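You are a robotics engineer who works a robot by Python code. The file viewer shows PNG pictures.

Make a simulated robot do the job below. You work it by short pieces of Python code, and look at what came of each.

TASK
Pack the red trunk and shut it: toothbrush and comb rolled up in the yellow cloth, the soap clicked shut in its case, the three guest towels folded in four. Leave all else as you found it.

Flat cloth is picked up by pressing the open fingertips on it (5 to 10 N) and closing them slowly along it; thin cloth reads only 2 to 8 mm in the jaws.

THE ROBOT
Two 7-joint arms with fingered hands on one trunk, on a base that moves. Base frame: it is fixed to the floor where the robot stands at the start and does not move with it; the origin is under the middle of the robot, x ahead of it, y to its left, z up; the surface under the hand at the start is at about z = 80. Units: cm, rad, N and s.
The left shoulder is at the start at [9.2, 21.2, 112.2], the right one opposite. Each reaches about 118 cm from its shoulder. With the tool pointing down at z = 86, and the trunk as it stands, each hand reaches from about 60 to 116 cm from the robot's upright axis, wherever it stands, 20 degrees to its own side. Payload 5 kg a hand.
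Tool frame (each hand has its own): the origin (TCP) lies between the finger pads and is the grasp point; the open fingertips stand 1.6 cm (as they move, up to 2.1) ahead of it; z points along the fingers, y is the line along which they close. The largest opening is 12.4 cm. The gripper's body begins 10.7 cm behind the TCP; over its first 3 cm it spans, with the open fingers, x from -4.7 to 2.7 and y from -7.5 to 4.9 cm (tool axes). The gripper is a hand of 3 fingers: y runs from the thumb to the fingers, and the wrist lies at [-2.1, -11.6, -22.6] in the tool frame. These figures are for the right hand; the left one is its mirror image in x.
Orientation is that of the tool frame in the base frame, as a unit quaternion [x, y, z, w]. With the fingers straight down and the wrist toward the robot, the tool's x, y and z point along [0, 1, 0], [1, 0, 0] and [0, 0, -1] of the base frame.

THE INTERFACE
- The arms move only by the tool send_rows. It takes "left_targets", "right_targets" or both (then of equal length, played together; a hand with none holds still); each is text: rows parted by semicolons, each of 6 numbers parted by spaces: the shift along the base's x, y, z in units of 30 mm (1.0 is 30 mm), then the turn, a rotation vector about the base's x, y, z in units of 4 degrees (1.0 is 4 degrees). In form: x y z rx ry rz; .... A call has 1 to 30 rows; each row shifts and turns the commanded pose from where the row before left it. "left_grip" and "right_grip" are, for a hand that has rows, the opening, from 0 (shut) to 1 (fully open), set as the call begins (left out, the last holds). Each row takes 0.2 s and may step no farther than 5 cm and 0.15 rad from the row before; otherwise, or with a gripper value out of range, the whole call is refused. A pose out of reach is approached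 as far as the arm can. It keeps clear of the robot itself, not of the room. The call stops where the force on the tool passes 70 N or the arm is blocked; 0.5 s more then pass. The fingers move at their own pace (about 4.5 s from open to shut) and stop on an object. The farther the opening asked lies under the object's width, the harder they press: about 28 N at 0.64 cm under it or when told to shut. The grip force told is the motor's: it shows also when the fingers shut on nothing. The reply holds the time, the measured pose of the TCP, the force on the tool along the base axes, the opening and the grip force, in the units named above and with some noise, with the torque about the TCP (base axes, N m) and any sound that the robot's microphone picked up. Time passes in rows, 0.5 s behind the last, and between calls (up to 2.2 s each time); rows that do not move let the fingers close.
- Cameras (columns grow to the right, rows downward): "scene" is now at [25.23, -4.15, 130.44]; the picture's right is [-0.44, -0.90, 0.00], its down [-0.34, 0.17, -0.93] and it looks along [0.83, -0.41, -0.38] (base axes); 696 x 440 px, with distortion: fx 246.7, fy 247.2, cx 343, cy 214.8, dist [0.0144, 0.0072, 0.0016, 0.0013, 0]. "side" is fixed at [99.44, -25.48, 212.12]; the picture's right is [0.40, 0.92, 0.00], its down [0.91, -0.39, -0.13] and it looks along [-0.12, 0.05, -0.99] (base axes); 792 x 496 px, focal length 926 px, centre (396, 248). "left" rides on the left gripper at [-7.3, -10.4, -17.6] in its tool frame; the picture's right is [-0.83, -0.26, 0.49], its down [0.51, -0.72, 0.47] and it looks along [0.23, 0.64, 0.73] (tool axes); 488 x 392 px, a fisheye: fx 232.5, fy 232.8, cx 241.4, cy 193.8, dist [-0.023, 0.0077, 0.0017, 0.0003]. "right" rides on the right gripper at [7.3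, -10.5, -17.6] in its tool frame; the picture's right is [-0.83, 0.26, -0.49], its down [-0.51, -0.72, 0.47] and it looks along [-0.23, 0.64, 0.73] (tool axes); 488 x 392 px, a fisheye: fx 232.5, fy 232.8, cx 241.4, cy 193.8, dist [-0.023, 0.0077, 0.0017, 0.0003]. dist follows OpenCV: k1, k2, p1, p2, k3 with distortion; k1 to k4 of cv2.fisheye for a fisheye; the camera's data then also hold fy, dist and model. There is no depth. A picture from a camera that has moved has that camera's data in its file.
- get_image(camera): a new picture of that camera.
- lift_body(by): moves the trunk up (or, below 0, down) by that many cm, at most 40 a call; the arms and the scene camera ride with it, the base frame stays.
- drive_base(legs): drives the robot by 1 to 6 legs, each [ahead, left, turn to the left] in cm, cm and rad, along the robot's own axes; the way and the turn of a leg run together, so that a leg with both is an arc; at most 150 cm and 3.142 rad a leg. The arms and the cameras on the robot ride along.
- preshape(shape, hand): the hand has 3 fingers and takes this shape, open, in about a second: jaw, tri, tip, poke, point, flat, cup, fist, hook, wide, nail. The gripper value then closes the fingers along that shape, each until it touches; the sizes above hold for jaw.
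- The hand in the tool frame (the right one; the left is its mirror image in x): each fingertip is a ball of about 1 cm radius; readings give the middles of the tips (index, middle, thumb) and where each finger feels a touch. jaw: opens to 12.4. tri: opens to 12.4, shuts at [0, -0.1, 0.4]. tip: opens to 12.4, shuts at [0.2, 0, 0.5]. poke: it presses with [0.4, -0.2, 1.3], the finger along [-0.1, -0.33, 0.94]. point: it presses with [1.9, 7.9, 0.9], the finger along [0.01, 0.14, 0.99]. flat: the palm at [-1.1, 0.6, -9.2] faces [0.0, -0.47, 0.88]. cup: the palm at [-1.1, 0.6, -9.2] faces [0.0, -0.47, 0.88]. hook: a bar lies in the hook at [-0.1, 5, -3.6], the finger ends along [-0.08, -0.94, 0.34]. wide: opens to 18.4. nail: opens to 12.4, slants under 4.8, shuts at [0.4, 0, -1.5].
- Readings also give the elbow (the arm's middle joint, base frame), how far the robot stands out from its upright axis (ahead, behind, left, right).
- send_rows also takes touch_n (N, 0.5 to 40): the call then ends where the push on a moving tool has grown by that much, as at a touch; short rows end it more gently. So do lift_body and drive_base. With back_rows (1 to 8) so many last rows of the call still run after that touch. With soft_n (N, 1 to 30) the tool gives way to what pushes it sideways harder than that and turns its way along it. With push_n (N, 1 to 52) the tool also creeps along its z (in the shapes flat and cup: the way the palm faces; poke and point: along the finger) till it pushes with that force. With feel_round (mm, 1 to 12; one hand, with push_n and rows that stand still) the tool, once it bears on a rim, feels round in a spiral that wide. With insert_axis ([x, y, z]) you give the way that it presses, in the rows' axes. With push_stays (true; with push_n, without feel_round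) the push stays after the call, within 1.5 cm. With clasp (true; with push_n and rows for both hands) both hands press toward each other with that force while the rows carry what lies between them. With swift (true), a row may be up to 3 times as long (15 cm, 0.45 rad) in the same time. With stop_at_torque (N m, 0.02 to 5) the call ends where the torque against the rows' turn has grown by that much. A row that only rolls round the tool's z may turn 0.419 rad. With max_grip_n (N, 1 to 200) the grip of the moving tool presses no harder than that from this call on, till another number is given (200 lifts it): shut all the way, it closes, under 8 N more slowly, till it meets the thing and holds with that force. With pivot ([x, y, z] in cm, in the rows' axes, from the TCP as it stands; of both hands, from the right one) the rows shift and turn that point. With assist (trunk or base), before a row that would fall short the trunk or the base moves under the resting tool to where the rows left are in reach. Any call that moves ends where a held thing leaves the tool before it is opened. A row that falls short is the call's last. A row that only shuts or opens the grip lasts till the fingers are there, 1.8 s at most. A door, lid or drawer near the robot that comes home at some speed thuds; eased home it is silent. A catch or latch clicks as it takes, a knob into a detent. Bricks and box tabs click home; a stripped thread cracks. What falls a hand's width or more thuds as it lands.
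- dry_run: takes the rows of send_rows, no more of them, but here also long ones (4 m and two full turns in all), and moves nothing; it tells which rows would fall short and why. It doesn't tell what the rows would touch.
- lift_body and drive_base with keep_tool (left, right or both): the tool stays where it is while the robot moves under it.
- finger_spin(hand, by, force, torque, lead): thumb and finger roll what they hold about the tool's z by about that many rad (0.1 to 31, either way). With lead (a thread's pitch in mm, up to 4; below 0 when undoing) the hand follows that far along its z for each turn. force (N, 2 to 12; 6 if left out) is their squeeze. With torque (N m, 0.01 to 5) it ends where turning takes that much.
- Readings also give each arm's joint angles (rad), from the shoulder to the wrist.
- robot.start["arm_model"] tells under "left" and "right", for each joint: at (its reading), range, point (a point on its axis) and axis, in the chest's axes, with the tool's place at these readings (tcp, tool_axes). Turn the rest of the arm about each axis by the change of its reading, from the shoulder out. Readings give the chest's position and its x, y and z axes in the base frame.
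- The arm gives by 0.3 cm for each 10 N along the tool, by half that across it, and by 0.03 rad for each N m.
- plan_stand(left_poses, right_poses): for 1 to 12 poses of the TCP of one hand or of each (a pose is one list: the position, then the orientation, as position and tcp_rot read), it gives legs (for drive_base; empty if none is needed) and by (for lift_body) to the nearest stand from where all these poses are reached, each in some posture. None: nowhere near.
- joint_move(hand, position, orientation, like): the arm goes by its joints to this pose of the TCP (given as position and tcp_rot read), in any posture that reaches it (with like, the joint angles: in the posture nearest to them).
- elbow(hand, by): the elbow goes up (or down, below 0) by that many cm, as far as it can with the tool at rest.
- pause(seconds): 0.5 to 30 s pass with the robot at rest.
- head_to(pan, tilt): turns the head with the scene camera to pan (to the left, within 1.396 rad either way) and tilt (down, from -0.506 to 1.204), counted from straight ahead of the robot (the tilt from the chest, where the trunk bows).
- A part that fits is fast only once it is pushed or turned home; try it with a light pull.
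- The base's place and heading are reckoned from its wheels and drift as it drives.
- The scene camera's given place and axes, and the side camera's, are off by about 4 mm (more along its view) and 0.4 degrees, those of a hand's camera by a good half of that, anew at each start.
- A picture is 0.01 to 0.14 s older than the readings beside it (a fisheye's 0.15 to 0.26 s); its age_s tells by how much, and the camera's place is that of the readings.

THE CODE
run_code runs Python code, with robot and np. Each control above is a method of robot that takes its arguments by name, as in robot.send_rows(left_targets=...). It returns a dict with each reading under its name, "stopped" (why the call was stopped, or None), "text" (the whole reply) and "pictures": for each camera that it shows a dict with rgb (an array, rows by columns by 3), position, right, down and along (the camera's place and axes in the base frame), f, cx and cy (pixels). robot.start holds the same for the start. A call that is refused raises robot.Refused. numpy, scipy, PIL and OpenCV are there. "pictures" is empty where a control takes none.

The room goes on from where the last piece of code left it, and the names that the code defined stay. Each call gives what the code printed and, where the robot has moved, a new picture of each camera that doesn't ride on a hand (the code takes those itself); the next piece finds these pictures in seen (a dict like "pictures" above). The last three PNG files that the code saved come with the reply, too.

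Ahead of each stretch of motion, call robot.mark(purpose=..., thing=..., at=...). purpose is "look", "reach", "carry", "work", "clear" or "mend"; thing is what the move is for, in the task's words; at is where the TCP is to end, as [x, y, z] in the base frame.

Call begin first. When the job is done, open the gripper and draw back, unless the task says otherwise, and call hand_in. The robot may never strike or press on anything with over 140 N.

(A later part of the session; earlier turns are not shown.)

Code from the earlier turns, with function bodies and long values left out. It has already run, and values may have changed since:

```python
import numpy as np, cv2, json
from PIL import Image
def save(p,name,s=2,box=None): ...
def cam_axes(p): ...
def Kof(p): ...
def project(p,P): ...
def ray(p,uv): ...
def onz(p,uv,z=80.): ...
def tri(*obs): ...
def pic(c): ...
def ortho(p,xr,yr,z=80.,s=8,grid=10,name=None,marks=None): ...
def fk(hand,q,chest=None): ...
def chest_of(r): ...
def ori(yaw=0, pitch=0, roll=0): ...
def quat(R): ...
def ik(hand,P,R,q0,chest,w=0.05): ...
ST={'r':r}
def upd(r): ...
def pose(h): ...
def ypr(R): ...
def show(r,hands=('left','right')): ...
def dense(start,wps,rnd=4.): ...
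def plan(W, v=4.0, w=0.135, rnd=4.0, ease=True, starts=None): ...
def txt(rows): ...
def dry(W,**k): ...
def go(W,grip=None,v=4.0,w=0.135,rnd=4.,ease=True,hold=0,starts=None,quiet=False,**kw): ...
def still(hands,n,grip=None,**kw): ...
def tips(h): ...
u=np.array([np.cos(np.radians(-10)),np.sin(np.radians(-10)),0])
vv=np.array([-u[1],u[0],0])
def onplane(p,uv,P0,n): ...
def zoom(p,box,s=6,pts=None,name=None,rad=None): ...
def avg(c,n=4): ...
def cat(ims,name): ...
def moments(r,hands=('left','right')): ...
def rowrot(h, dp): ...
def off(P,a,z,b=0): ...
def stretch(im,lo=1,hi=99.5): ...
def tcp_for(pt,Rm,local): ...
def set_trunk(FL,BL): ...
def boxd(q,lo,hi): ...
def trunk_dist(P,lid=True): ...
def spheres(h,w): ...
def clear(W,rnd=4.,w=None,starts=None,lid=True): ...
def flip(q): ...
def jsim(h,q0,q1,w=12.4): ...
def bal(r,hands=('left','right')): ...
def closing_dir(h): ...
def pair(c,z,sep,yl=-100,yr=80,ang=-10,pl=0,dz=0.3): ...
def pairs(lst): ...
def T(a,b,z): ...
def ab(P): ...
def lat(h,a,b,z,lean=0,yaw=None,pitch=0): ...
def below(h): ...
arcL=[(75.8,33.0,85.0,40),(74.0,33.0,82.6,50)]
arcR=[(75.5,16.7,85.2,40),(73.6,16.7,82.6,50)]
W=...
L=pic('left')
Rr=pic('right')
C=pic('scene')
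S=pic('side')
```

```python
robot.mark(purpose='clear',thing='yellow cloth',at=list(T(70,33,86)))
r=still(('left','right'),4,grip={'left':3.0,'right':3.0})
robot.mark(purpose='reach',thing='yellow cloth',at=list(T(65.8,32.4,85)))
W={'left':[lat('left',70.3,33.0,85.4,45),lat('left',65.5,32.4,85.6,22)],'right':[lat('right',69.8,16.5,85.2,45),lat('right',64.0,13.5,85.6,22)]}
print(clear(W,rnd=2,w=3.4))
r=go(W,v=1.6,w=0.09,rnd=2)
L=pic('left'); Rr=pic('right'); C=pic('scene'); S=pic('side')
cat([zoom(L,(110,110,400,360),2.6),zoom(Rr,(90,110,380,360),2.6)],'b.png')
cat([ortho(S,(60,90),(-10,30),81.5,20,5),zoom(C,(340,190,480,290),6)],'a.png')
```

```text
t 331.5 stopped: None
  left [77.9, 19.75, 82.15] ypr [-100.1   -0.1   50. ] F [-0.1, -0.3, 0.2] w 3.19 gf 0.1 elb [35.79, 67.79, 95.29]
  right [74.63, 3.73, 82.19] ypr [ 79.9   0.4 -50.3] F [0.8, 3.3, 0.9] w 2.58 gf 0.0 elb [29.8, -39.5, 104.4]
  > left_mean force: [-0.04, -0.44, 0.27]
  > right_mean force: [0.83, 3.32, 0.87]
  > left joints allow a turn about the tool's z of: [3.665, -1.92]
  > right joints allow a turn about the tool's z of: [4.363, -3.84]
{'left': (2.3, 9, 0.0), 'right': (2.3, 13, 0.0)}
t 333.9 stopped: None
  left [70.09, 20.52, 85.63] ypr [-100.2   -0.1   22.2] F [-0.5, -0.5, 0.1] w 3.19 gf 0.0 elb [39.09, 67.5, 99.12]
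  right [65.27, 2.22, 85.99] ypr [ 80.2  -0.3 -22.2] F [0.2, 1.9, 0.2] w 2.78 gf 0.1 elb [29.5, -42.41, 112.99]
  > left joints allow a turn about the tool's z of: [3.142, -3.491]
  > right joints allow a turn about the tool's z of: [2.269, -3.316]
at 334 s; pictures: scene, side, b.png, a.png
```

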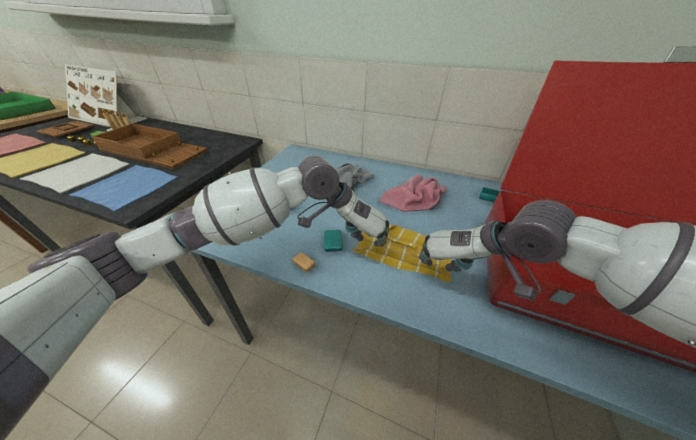

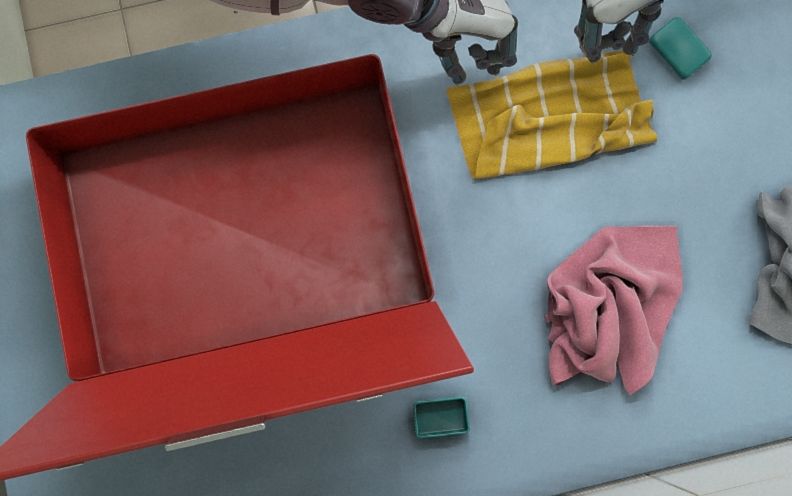

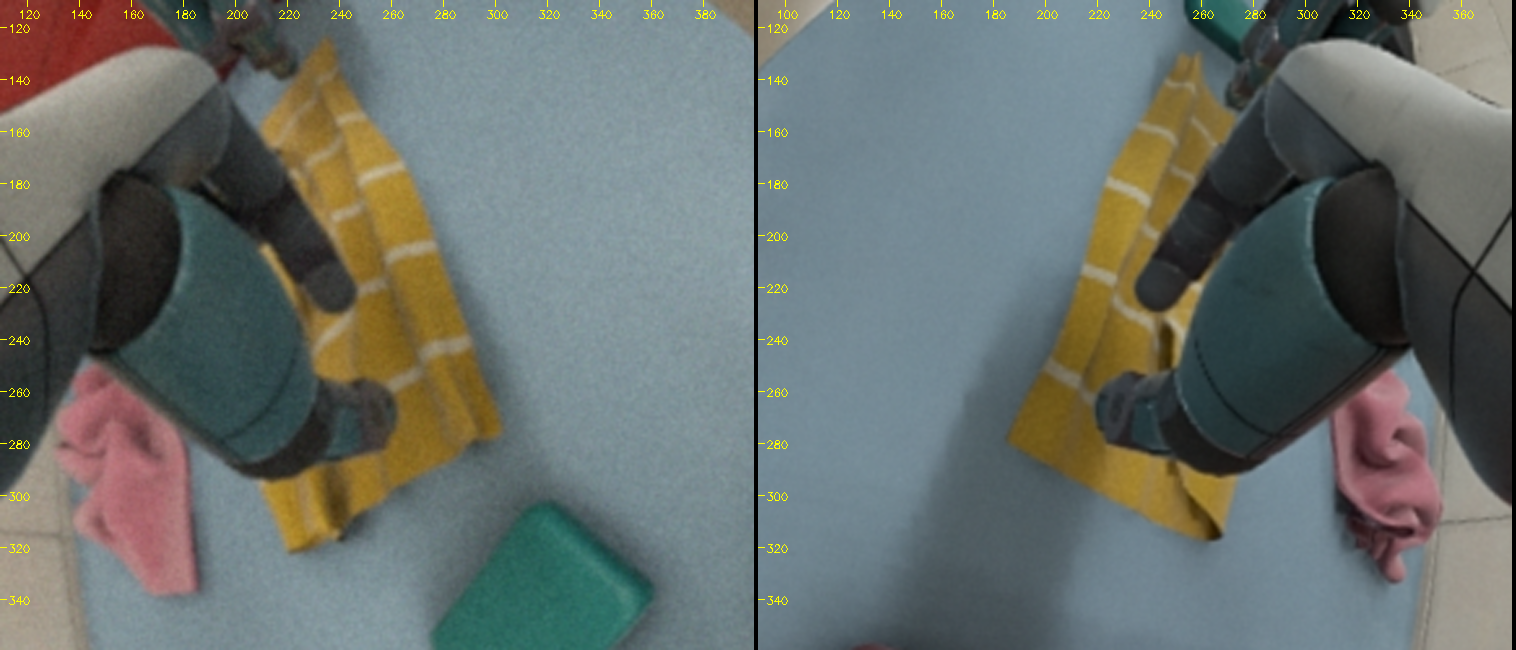

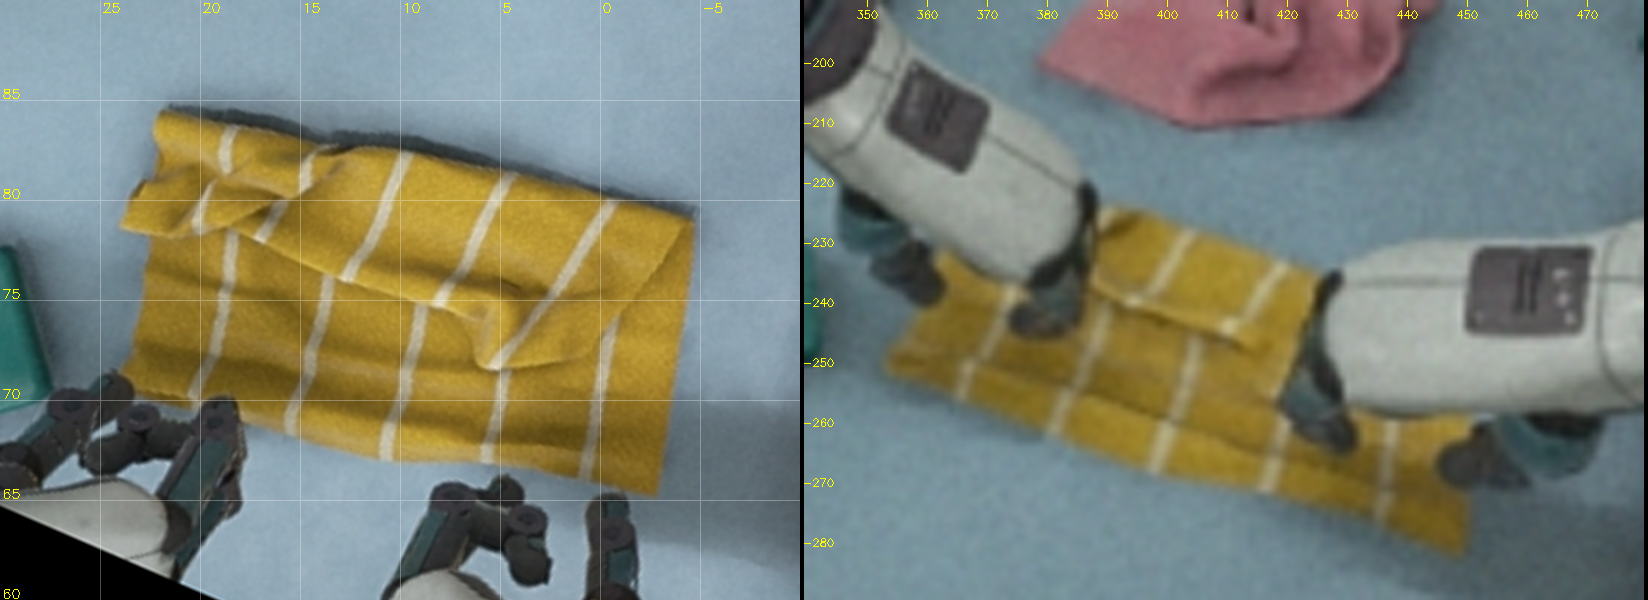

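```python
def orthoT(p,ar,br,z=80.4,s=16,grid=5,marks=None):
    As=np.arange(ar[1],ar[0],-1/s); Bs=np.arange(br[1],br[0],-1/s)
    A,B=np.meshgrid(As,Bs,indexing='ij'); P=A.ravel()[:,None]*u+B.ravel()[:,None]*vv+np.array([0,0,z])
    uv=project(p,P).astype(np.float32); uv[((P-p['position'])@p['along'])<0.1]=-10
    im=cv2.remap(np.ascontiguousarray(p['rgb']),uv[:,0].reshape(A.shape),uv[:,1].reshape(A.shape),cv2.INTER_CUBIC); ov=im.copy()
    ga=np.arange(np.ceil(ar[0]/grid)*grid,ar[1],grid); gb=np.arange(np.ceil(br[0]/grid)*grid,br[1],grid)
    for x in ga: cv2.line(ov,(0,int(round((ar[1]-x)*s))),(im.shape[1],int(round((ar[1]-x)*s))),(255,255,255),1)
    for y in gb: cv2.line(ov,(int(round((br[1]-y)*s)),0),(int(round((br[1]-y)*s)),im.shape[0]),(255,255,255),1)
    im=cv2.addWeighted(ov,0.3,im,0.7,0)
    for x in ga: cv2.putText(im,'%g'%x,(2,int((ar[1]-x)*s)-2),0,0.45,(255,255,0),1)
    for y in gb: cv2.putText(im,'%g'%y,(int((br[1]-y)*s)+2,12),0,0.45,(255,255,0),1)
    if marks is not None:
        for m in marks: cv2.circle(im,(int((br[1]-m[1])*s),int((ar[1]-m[0])*s)),4,(255,0,255),1)
    return im
ims=[orthoT(p,(58,84),(4,42),80.4,18) for p in (L,Rr,C,S)]
Image.fromarray(np.vstack([np.hstack(ims[:2]),np.hstack(ims[2:])])).save('a.png')
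for le in (-20,-35):
    arc=[(65.3,82,20),(66.5,86,14),(70,89.5,5),(75,91,-5),(80,89,le*.7),(83.5,83,le)]
    W={'left':[lat('left',a,33,z,l) for a,z,l in arc],'right':[lat('right',a,13,z,l) for a,z,l in arc]}
    print(clear(W,w=1)); dry(W,v=2)
```

```text
{'left': (3.7, 9, 0.92), 'right': (-0.9, 13, 6.0)}
16 rows: left hand would fall short: row 15, 16 (row 15: the arm is stretched; short by 0.6 cm and 0.017 rad; the last pose is in reach with the trunk moved by -5.0 cm; with assist the robot looks for a place from which the rows are in reach)
left fingertips at the last pose, as now bent (base frame): [[87.3, 15.6, 82.6], [91.2, 17.8, 87.9], [88.3, 20.6, 82.7]]
right fingertips at the last pose, as now bent (base frame): [[84.6, 0.7, 82.8], [87.6, -2.7, 88.1], [83.9, -4.2, 82.9]]
{'left': (3.5, 9, 6.0), 'right': (-3.7, 13, 6.0)}
16 rows: left hand would fall short: row 13, 14, 15, 16 (row 13: the arm is stretched; short by 1.3 cm and 0.035 rad; the last pose is in reach with the trunk moved by -25.0 cm; with assist the robot looks for a place from which the rows are in reach)
right hand would fall short: row 13, 14, 15, 16 (row 13: the arm is stretched; short by 0.4 cm and 0.0 rad; the last pose is in reach with the trunk moved by -20.0 cm; with assist the robot looks for a place from which the rows are in reach)
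left fingertips at the last pose, as now bent (base frame): [[87.2, 15.6, 82.7], [92.3, 17.6, 86.9], [88.2, 20.6, 82.8]]
right fingertips at the last pose, as now bent (base frame): [[84.5, 0.7, 82.9], [88.7, -2.9, 87.1], [83.8, -4.2, 82.9]]
at 334 s; pictures: scene, side, a.png
```

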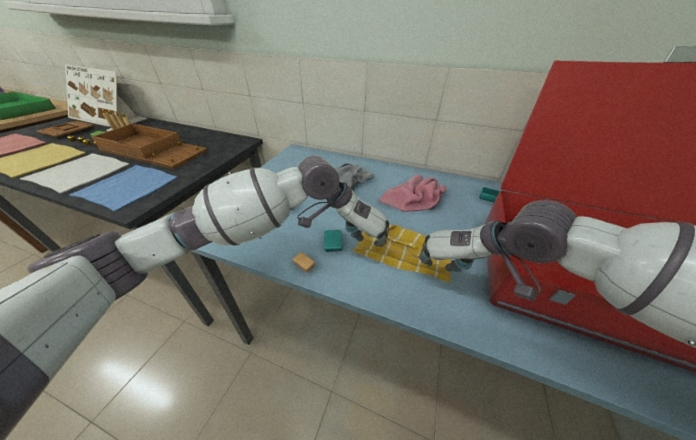

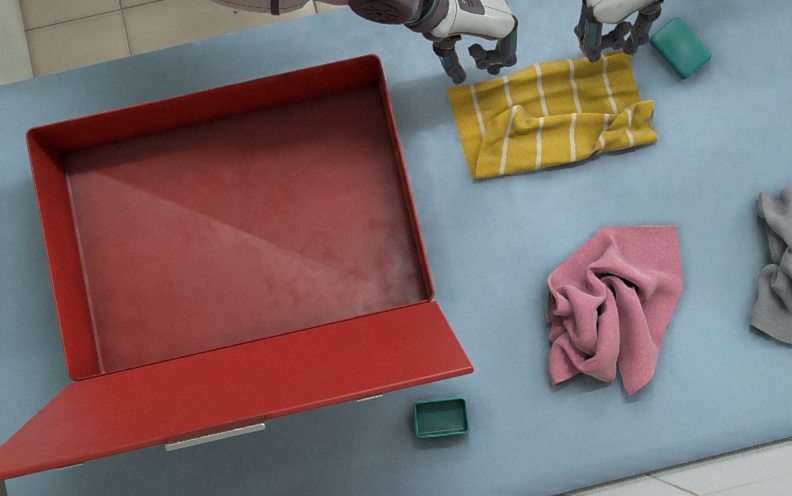

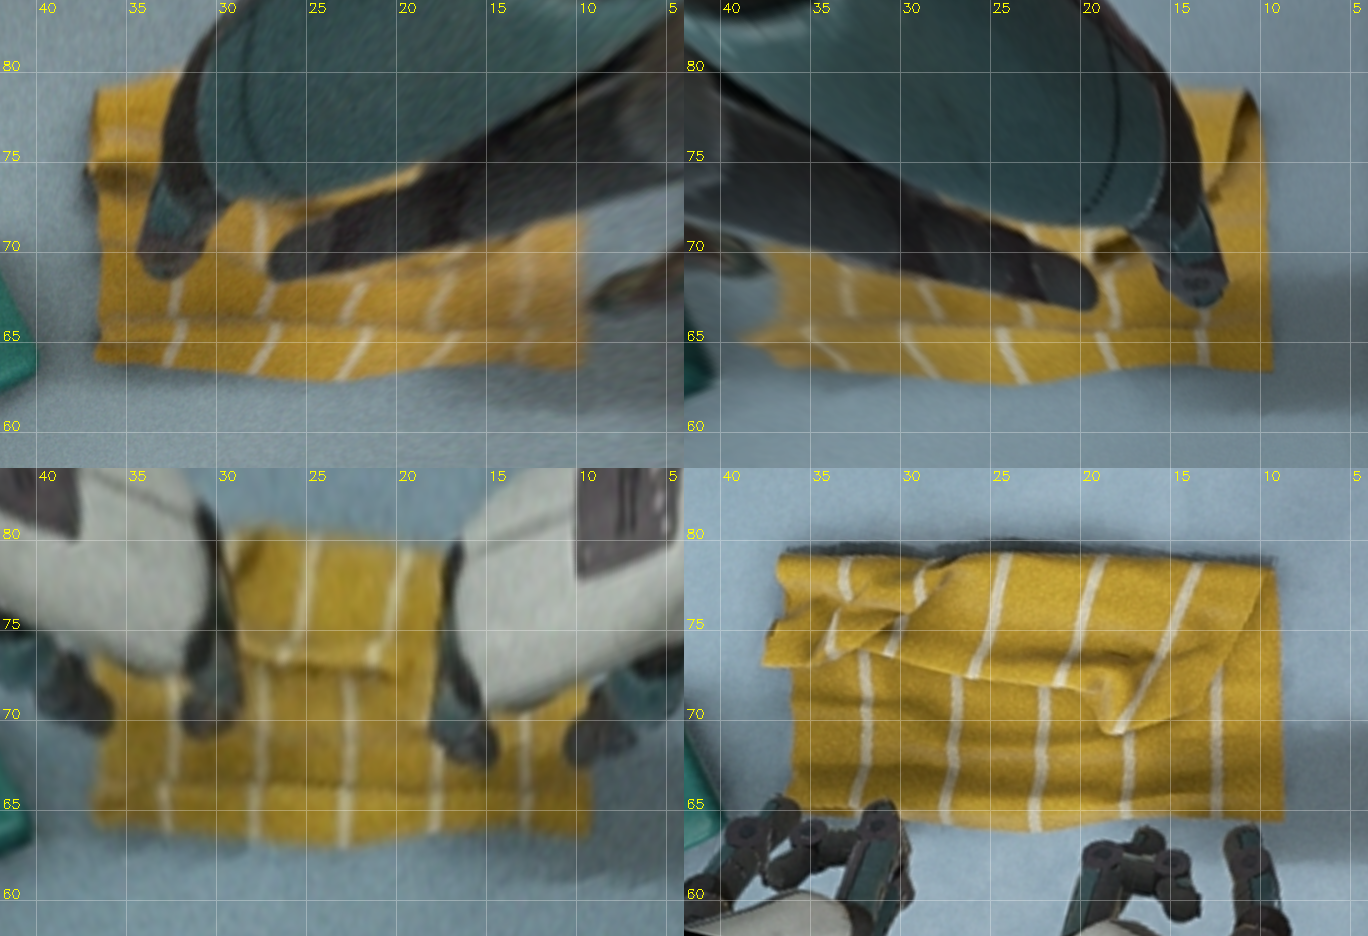

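```python
robot.mark(purpose='reach',thing='yellow cloth',at=list(T(64.9,33.2,81.5)))
M0={h:np.array(ST['r'][h+'_moment']) for h in ('left','right')}
W={'left':[lat('left',64.9,33.2,82.6,20),lat('left',64.9,33.2,81.8,20)],'right':[lat('right',64.6,13.2,82.6,20),lat('right',64.6,13.2,81.8,20)]}
r=go(W,grip={'left':3.3,'right':3.3},v=1.0,quiet=True,rnd=0.3)
r=still(('left','right'),5,push_n=7); bal(r)
rl=np.zeros((12,6)); rr=np.zeros((12,6)); rr[:6,:3]=vv*1.3/6/3; rl[:6,:3]=-vv*1.3/6/3
r=show(robot.send_rows(left_targets=txt(rl),right_targets=txt(rr),left_grip=0,right_grip=0,push_n=7,max_grip_n=7.5))
r=still(('left','right'),3,grip={'left':0,'right':0},max_grip_n=20)
L=pic('left'); Rr=pic('right'); S=pic('side')
cat([zoom(L,(130,130,360,340),3),zoom(Rr,(130,130,360,340),3)],'b.png')
Image.fromarray(orthoT(S,(58,84),(4,42),80.4,18)).save('a.png')
```

```text
t 337.2 stopped: None
  left [69.77, 21.38, 81.55] ypr [-100.2    0.4   20.4] F [-2.0, 0.9, 5.7] w 3.22 gf 0.0 elb [37.99, 67.7, 97.81]
  right [66.02, 1.81, 81.94] ypr [ 80.3   0.2 -19.7] F [-0.8, 1.9, 5.3] w 3.31 gf 0.1 elb [30.01, -41.7, 111.49]
  > left_mean force: [-1.07, -0.01, 3.3]
  > left_touch: [[-0.46, 2.86, 1.66], -, -]
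  > right_mean force: [-0.97, 2.07, 5.01]
  > right_touch: [[0.5, 2.81, 1.58], -, [0.34, -3.17, 1.78]]
  > left joints allow a turn about the tool's z of: [3.142, -3.491]
  > right joints allow a turn about the tool's z of: [3.316, -3.316]
  load at tool y: {'left': np.float64(4.6), 'right': np.float64(2.8)}
t 340.2 stopped: None
  left [69.57, 20.05, 81.53] ypr [-100.2    0.3   19.9] F [-2.2, -1.0, 7.0] w 0.0 gf 7.1 elb [38.6, 66.71, 97.4]
  right [66.32, 3.07, 82.02] ypr [ 80.2   0.2 -19.9] F [-0.4, 2.9, 7.1] w 0.0 gf 7.2 elb [30.91, -41.02, 111.19]
  > left_mean force: [-0.97, -1.43, 6.43]
  > left_touch: [[-0.84, 0.86, 1.53], -, -]
  > right_mean force: [0.75, 2.46, 7.12]
  > left joints allow a turn about the tool's z of: [3.142, -3.491]
  > right joints allow a turn about the tool's z of: [3.316, -3.316]
t 341.0 stopped: None
  left [69.59, 20.05, 81.49] ypr [-100.2    0.3   19.9] F [-1.4, -2.4, 6.8] w 0.0 gf 19.4 elb [38.6, 66.71, 97.4]
  right [66.34, 3.11, 82.01] ypr [ 80.2   0.3 -19.9] F [1.4, 3.6, 7.5] w 0.0 gf 20.0 elb [30.91, -41.02, 111.19]
  > left_mean force: [-1.24, -2.25, 7.31]
  > left_touch: [[-0.84, 0.44, 1.36], -, -]
  > right_mean force: [0.14, 3.48, 7.14]
  > left joints allow a turn about the tool's z of: [3.142, -3.491]
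  > right joints allow a turn about the tool's z of: [3.316, -3.316]
at 341 s; pictures: scene, side, b.png, a.png
```

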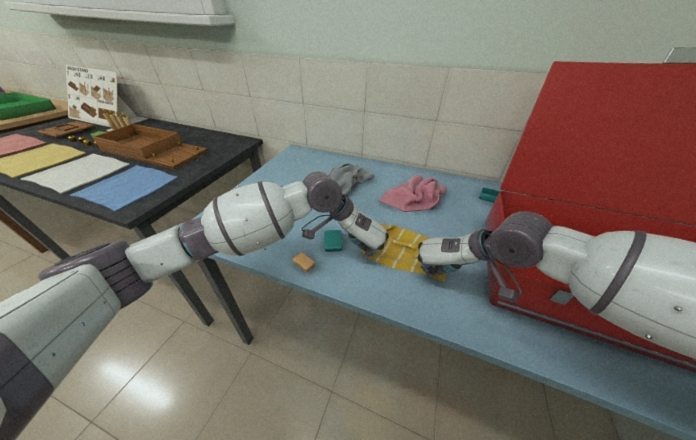

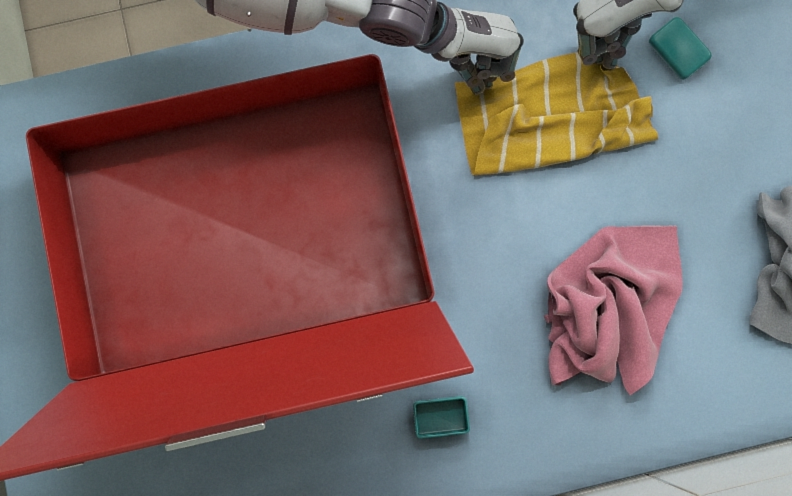

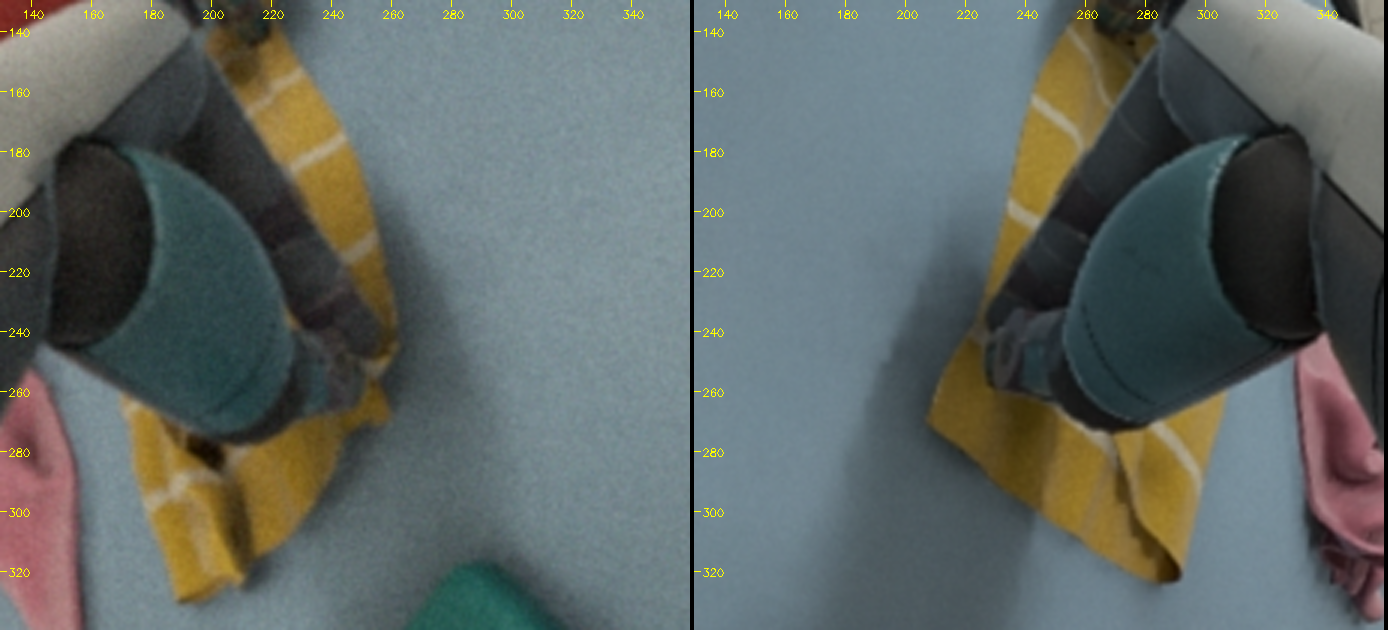

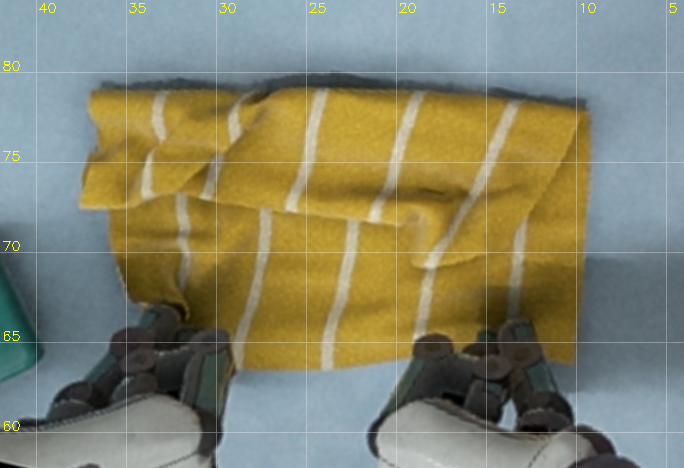

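```python
robot.mark(purpose='work',thing='yellow cloth',at=list(T(82.5,32,83)))
W={'left':[lat('left',65.5,31.9,84.2,17)],'right':[lat('right',65.3,14.5,84.3,17)]}
r=go(W,v=1.0,hold=1)
L=pic('left'); Rr=pic('right'); S=pic('side')
cat([zoom(L,(130,130,360,340),3),zoom(Rr,(130,130,360,340),3)],'b.png')
Image.fromarray(orthoT(S,(58,84),(4,42),80.4,18)).save('a.png')
```

```text
t 342.8 stopped: None
  left [70.15, 20.11, 83.86] ypr [-99.9  -0.3  17.1] F [-0.4, -0.3, -0.2] w 0.0 gf 9.1 elb [39.99, 66.01, 98.41]
  right [66.83, 2.79, 84.14] ypr [ 79.9  -0.2 -17. ] F [0.2, 1.6, -0.1] w 0.0 gf 2.9 elb [31.5, -40.8, 112.2]
  > left joints allow a turn about the tool's z of: [2.793, -3.316]
  > right joints allow a turn about the tool's z of: [2.269, -2.967]
at 343 s; pictures: scene, side, b.png, a.png
```

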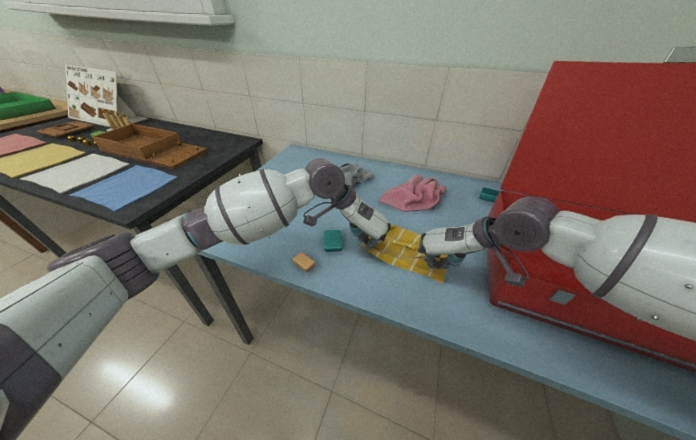

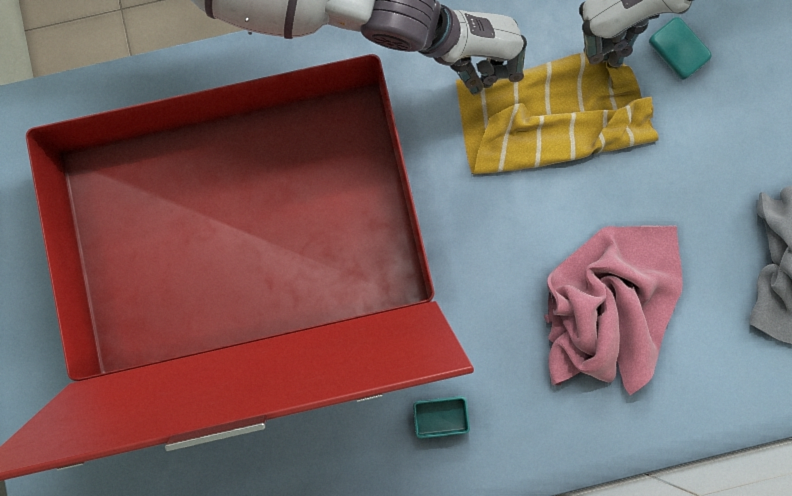

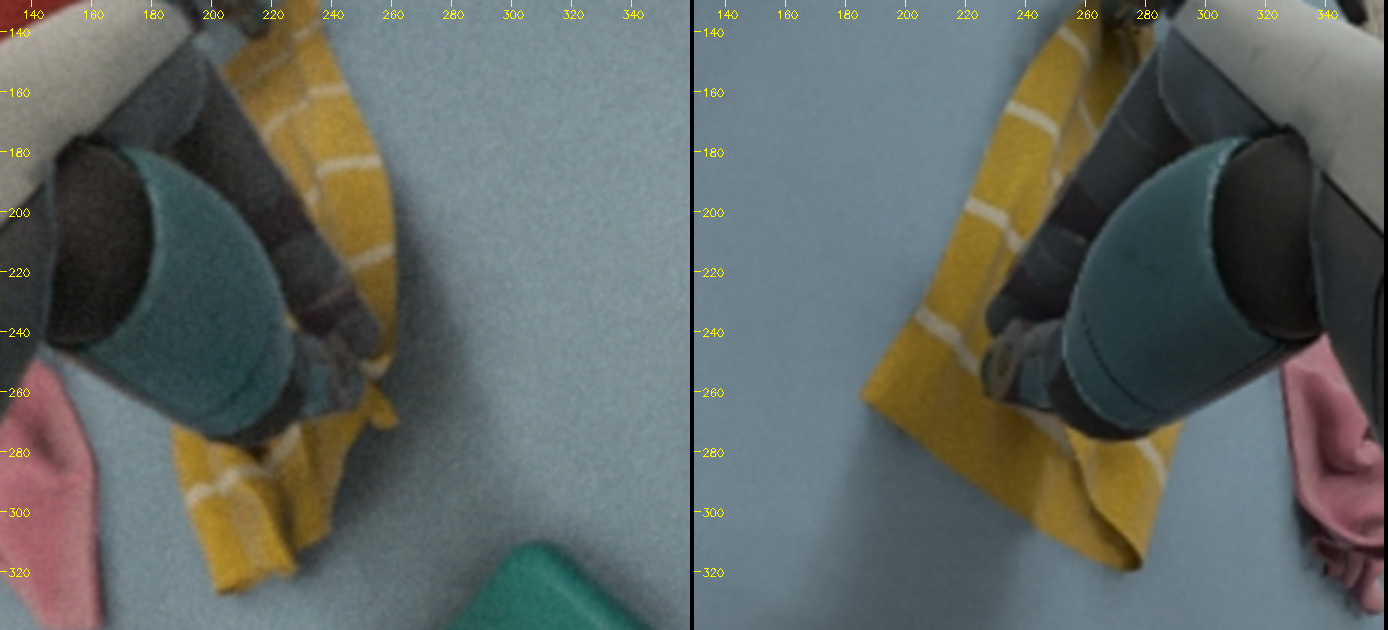

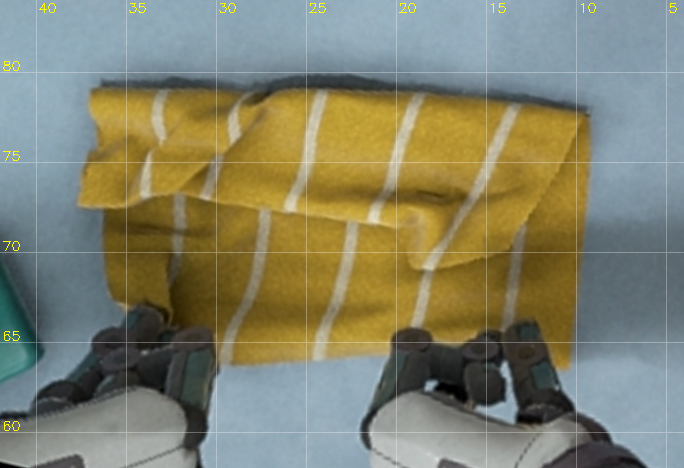

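```python
robot.mark(purpose='mend',thing='yellow cloth',at=list(T(65.2,14.3,81.8)))
W={'left':[lat('left',65.5,31.2,83.6,17),lat('left',65.5,30.8,83.2,17)],'right':[lat('right',65.2,14.2,83.5,8,pitch=0.8),lat('right',65.2,14.2,81.85,6,pitch=0.8)]}
r=go(W,grip={'right':3.7},v=0.45,w=0.04,quiet=True,rnd=0.3,hold=1)
r=still(('right',),5,push_n=8); bal(r,('right',))
Rr=pic('right'); zoom(Rr,(130,130,360,340),3,name='b.png');
```

```text
t 346.7 stopped: None
  right [66.76, 2.67, 81.9] ypr [79.9  0.6 -5.9] F [-0.5, 1.0, 7.3] w 3.97 gf 3.0 elb [32.91, -39.2, 110.89]
  > left_mean force: [-0.5, -0.33, -0.02]
  > right_mean force: [-0.46, 0.84, 5.93]
  > right_touch: [-, -, [0.4, -3.28, 1.6]]
  > right joints allow a turn about the tool's z of: [3.142, -2.618]
  load at tool y: {'right': np.float64(-2.0)}
at 347 s; pictures: scene, side, b.png
```

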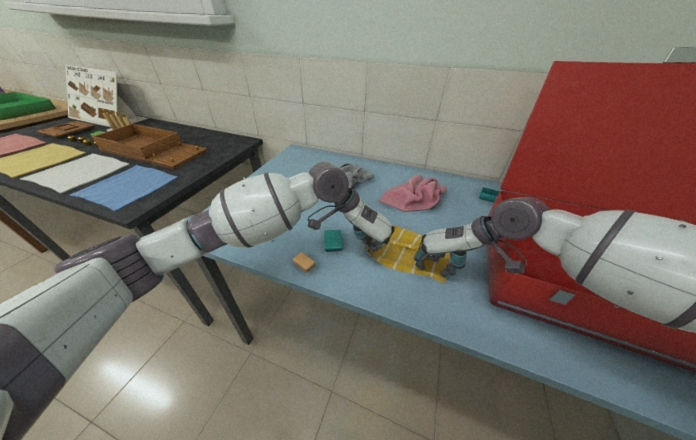

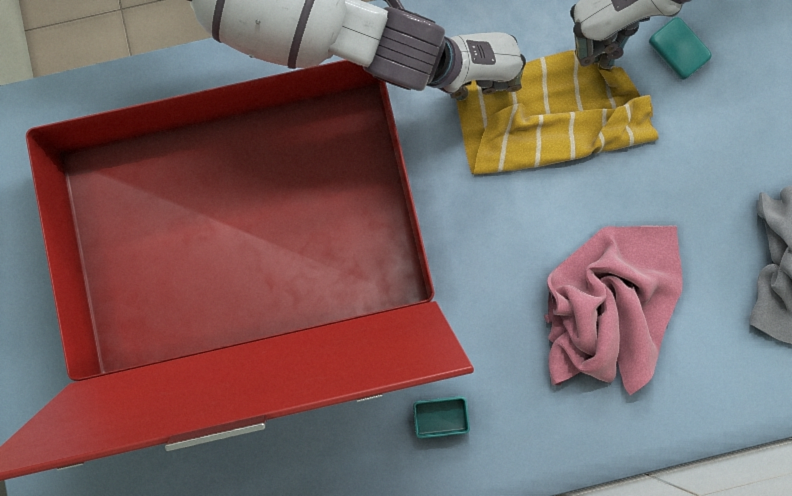

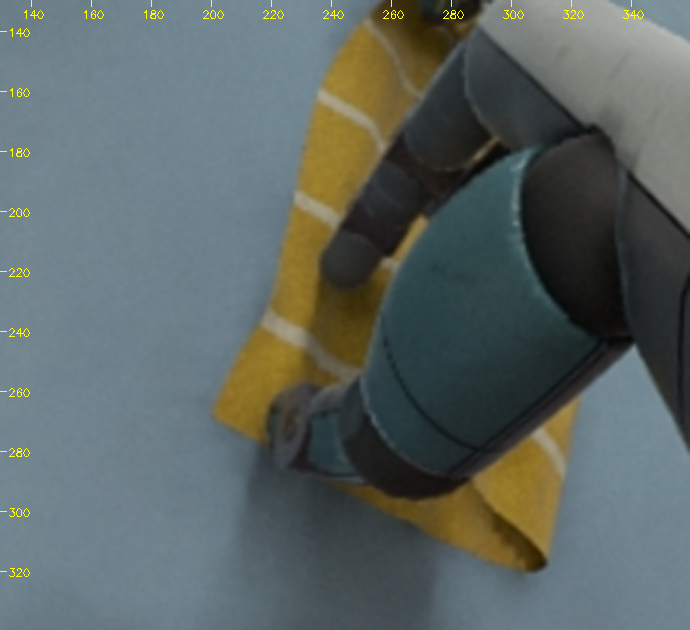

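```python
p,Rm=pose('right'); c=p+Rm@np.array([0.4,-3.28,1.6]); t=tips('right'); print(ab(c),c[2],[ab(x) for x in t])
C=pic('scene')
cat([orthoT(Rr,(58,74),(4,24),80.3,30,marks=[ab(c),ab(t[0]),ab(t[2])]),orthoT(C,(58,74),(4,24),80.3,30,marks=[ab(c),ab(t[0]),ab(t[2])])],'a.png')
```

```text
[65. 11.] 80.23082143064188 [array([65.2, 17. ]), array([66. , 13.8]), array([65.2, 11.4])]
at 347 s; pictures: a.png
```

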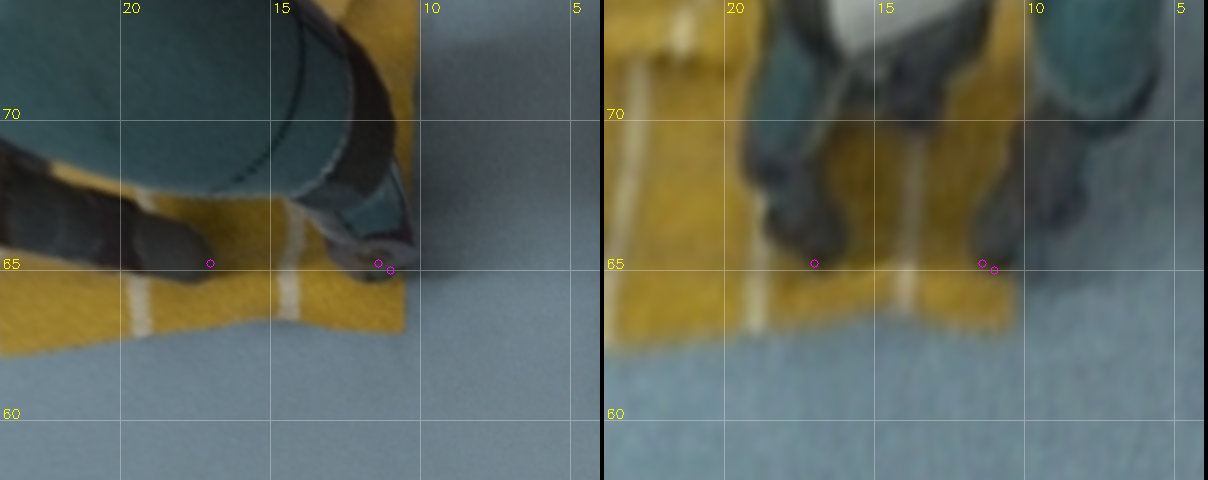

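```python
rr=np.zeros((11,6)); rr[:5,:3]=vv*1.2/5/3
r=show(robot.send_rows(right_targets=txt(rr),right_grip=0,push_n=8,max_grip_n=7.5),('right',))
r=still(('right',),3,grip={'right':0},max_grip_n=20)
robot.mark(purpose='work',thing='yellow cloth',at=list(T(82.5,31,83)))
W={'left':[lat('left',65.8,31.3,84.4,13)],'right':[lat('right',65.6,15.2,84.4,6)]}
r=go(W,v=1.0,hold=1)
L=pic('left'); Rr=pic('right'); S=pic('side')
cat([zoom(L,(130,130,360,340),3),zoom(Rr,(130,130,360,340),3)],'b.png')
Image.fromarray(orthoT(S,(58,84),(4,42),80.4,18)).save('a.png')
```

```text
t 349.3 stopped: None
  right [67.02, 3.92, 81.81] ypr [79.9  0.9 -5.9] F [1.4, 1.9, 8.0] w 1.13 gf 7.7 elb [33.6, -38.59, 110.6]
  > left_mean force: [-0.45, -0.34, 0.08]
  > right_mean force: [0.87, 0.66, 7.72]
  > right_touch: [[0.71, 1.24, 1.58], -, [0.52, -1.3, 1.54]]
  > right joints allow a turn about the tool's z of: [3.142, -2.618]
t 350.2 stopped: None
  right [67.0, 3.95, 81.81] ypr [79.9  1.  -5.9] F [1.2, 2.2, 8.5] w 0.9 gf 19.3 elb [33.6, -38.59, 110.6]
  > left_mean force: [-0.45, -0.33, 0.09]
  > right_mean force: [1.53, 2.16, 7.99]
  > right_touch: [[0.78, 1.02, 1.46], -, [0.49, -1.3, 1.42]]
  > right joints allow a turn about the tool's z of: [3.142, -2.618]
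t 351.8 stopped: None
  left [70.33, 19.37, 84.35] ypr [-100.    -0.3   13.4] F [-0.9, -0.2, 0.2] w 0.0 gf 8.9 elb [41.3, 64.59, 98.57]
  right [67.27, 3.54, 84.23] ypr [80.  -0.2 -5.8] F [0.2, 0.9, -0.1] w 0.61 gf 8.9 elb [33.8, -38.71, 111.78]
  > left joints allow a turn about the tool's z of: [2.618, -3.316]
  > right joints allow a turn about the tool's z of: [3.142, -2.618]
at 352 s; pictures: scene, side, b.png, a.png
```

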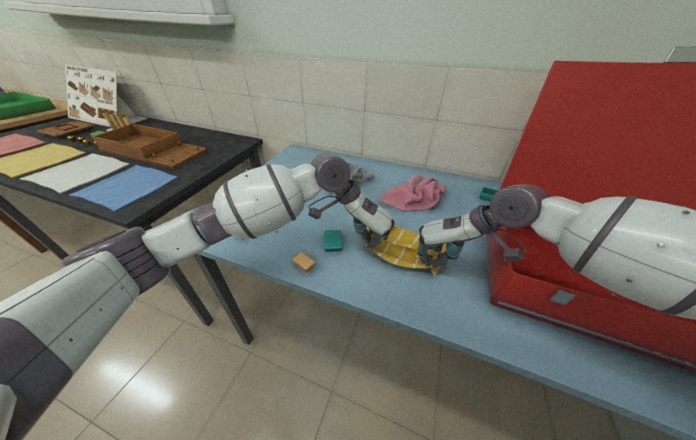

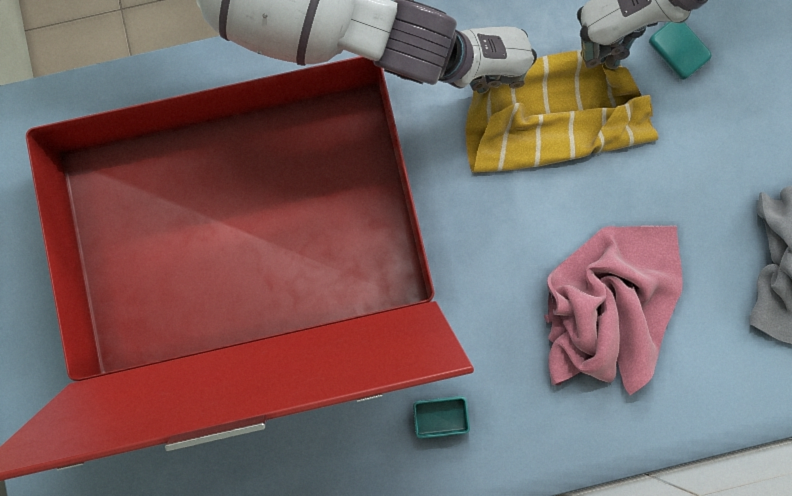

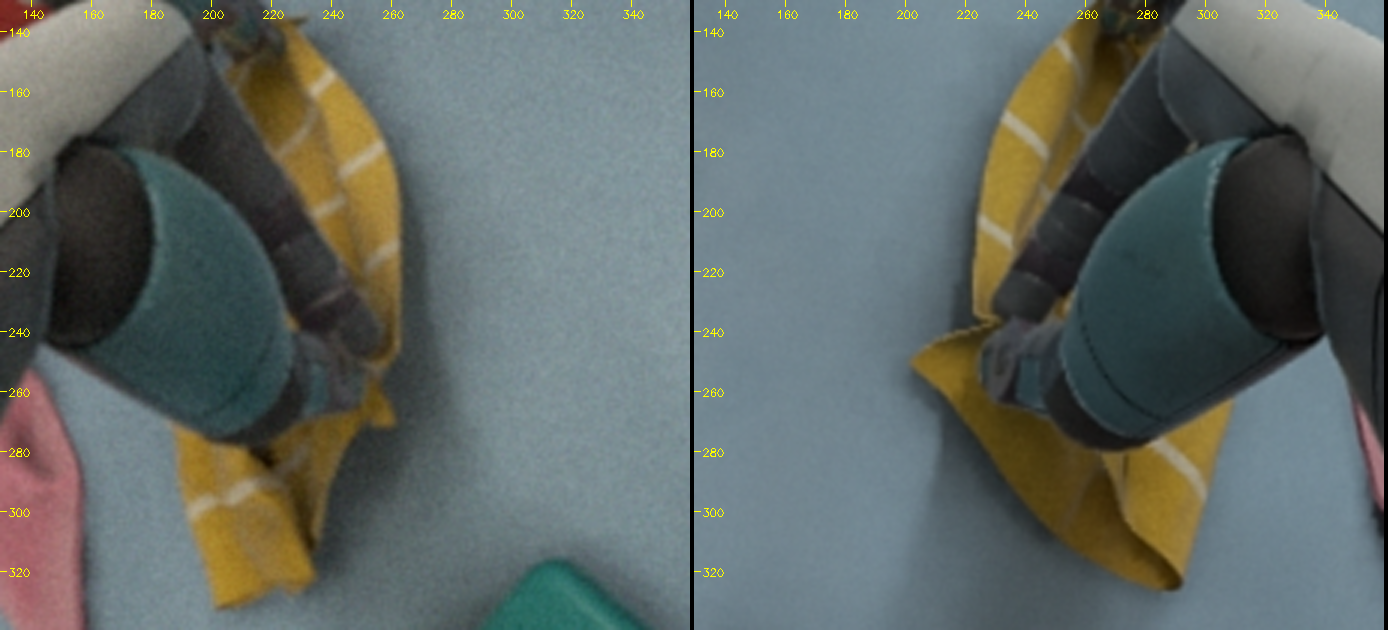

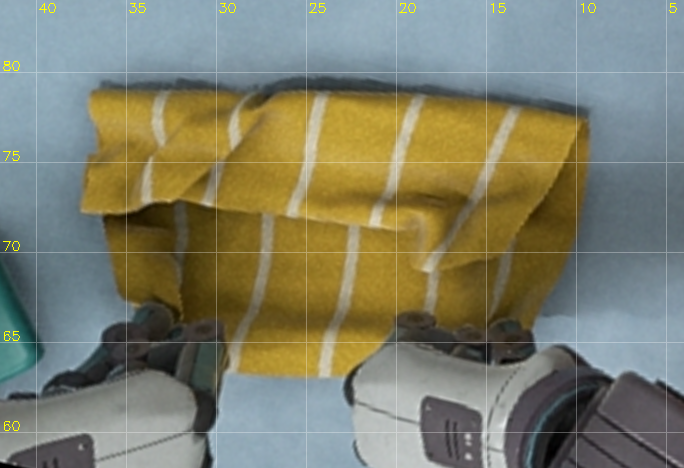

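```python
arcL=[(67.6,31.6,87.4,12),(71.2,31.8,90,8),(75.4,31.9,90.8,3),(79.3,31.9,89.6,-2)]
arcR=[(67.3,15.0,87.4,6),(70.8,14.8,90,4),(75.0,14.7,90.8,1),(78.8,14.7,89.6,-2)]
W={'left':[lat('left',*p) for p in arcL],'right':[lat('right',*p) for p in arcR]}
print(clear(W,w=1))
r=go(W,v=1.5,w=0.09,rnd=1.5)
L=pic('left'); Rr=pic('right'); S=pic('side'); C=pic('scene')
cat([zoom(L,(130,130,400,380),2.6),zoom(Rr,(90,130,360,380),2.6)],'b.png')
cat([orthoT(S,(62,90),(4,42),81.4,18),zoom(C,(340,190,480,290),6)],'a.png')
```

```text
{'left': (5.2, 9, 0.0), 'right': (5.1, 9, 0.0)}
t 357.5 stopped: None
  left [83.53, 17.68, 89.6] ypr [-100.    -0.1   -2. ] F [-0.9, -0.1, -0.1] w 0.0 gf 9.2 elb [51.2, 51.3, 104.49]
  right [80.07, 0.83, 89.9] ypr [80.  -0.2  1.5] F [0.2, 1.0, 0.0] w 0.43 gf 8.7 elb [41.08, -30.7, 113.71]
  > left joints allow a turn about the tool's z of: [1.745, -4.014]
  > right joints allow a turn about the tool's z of: [3.84, -1.92]
at 358 s; pictures: scene, side, b.png, a.png
```

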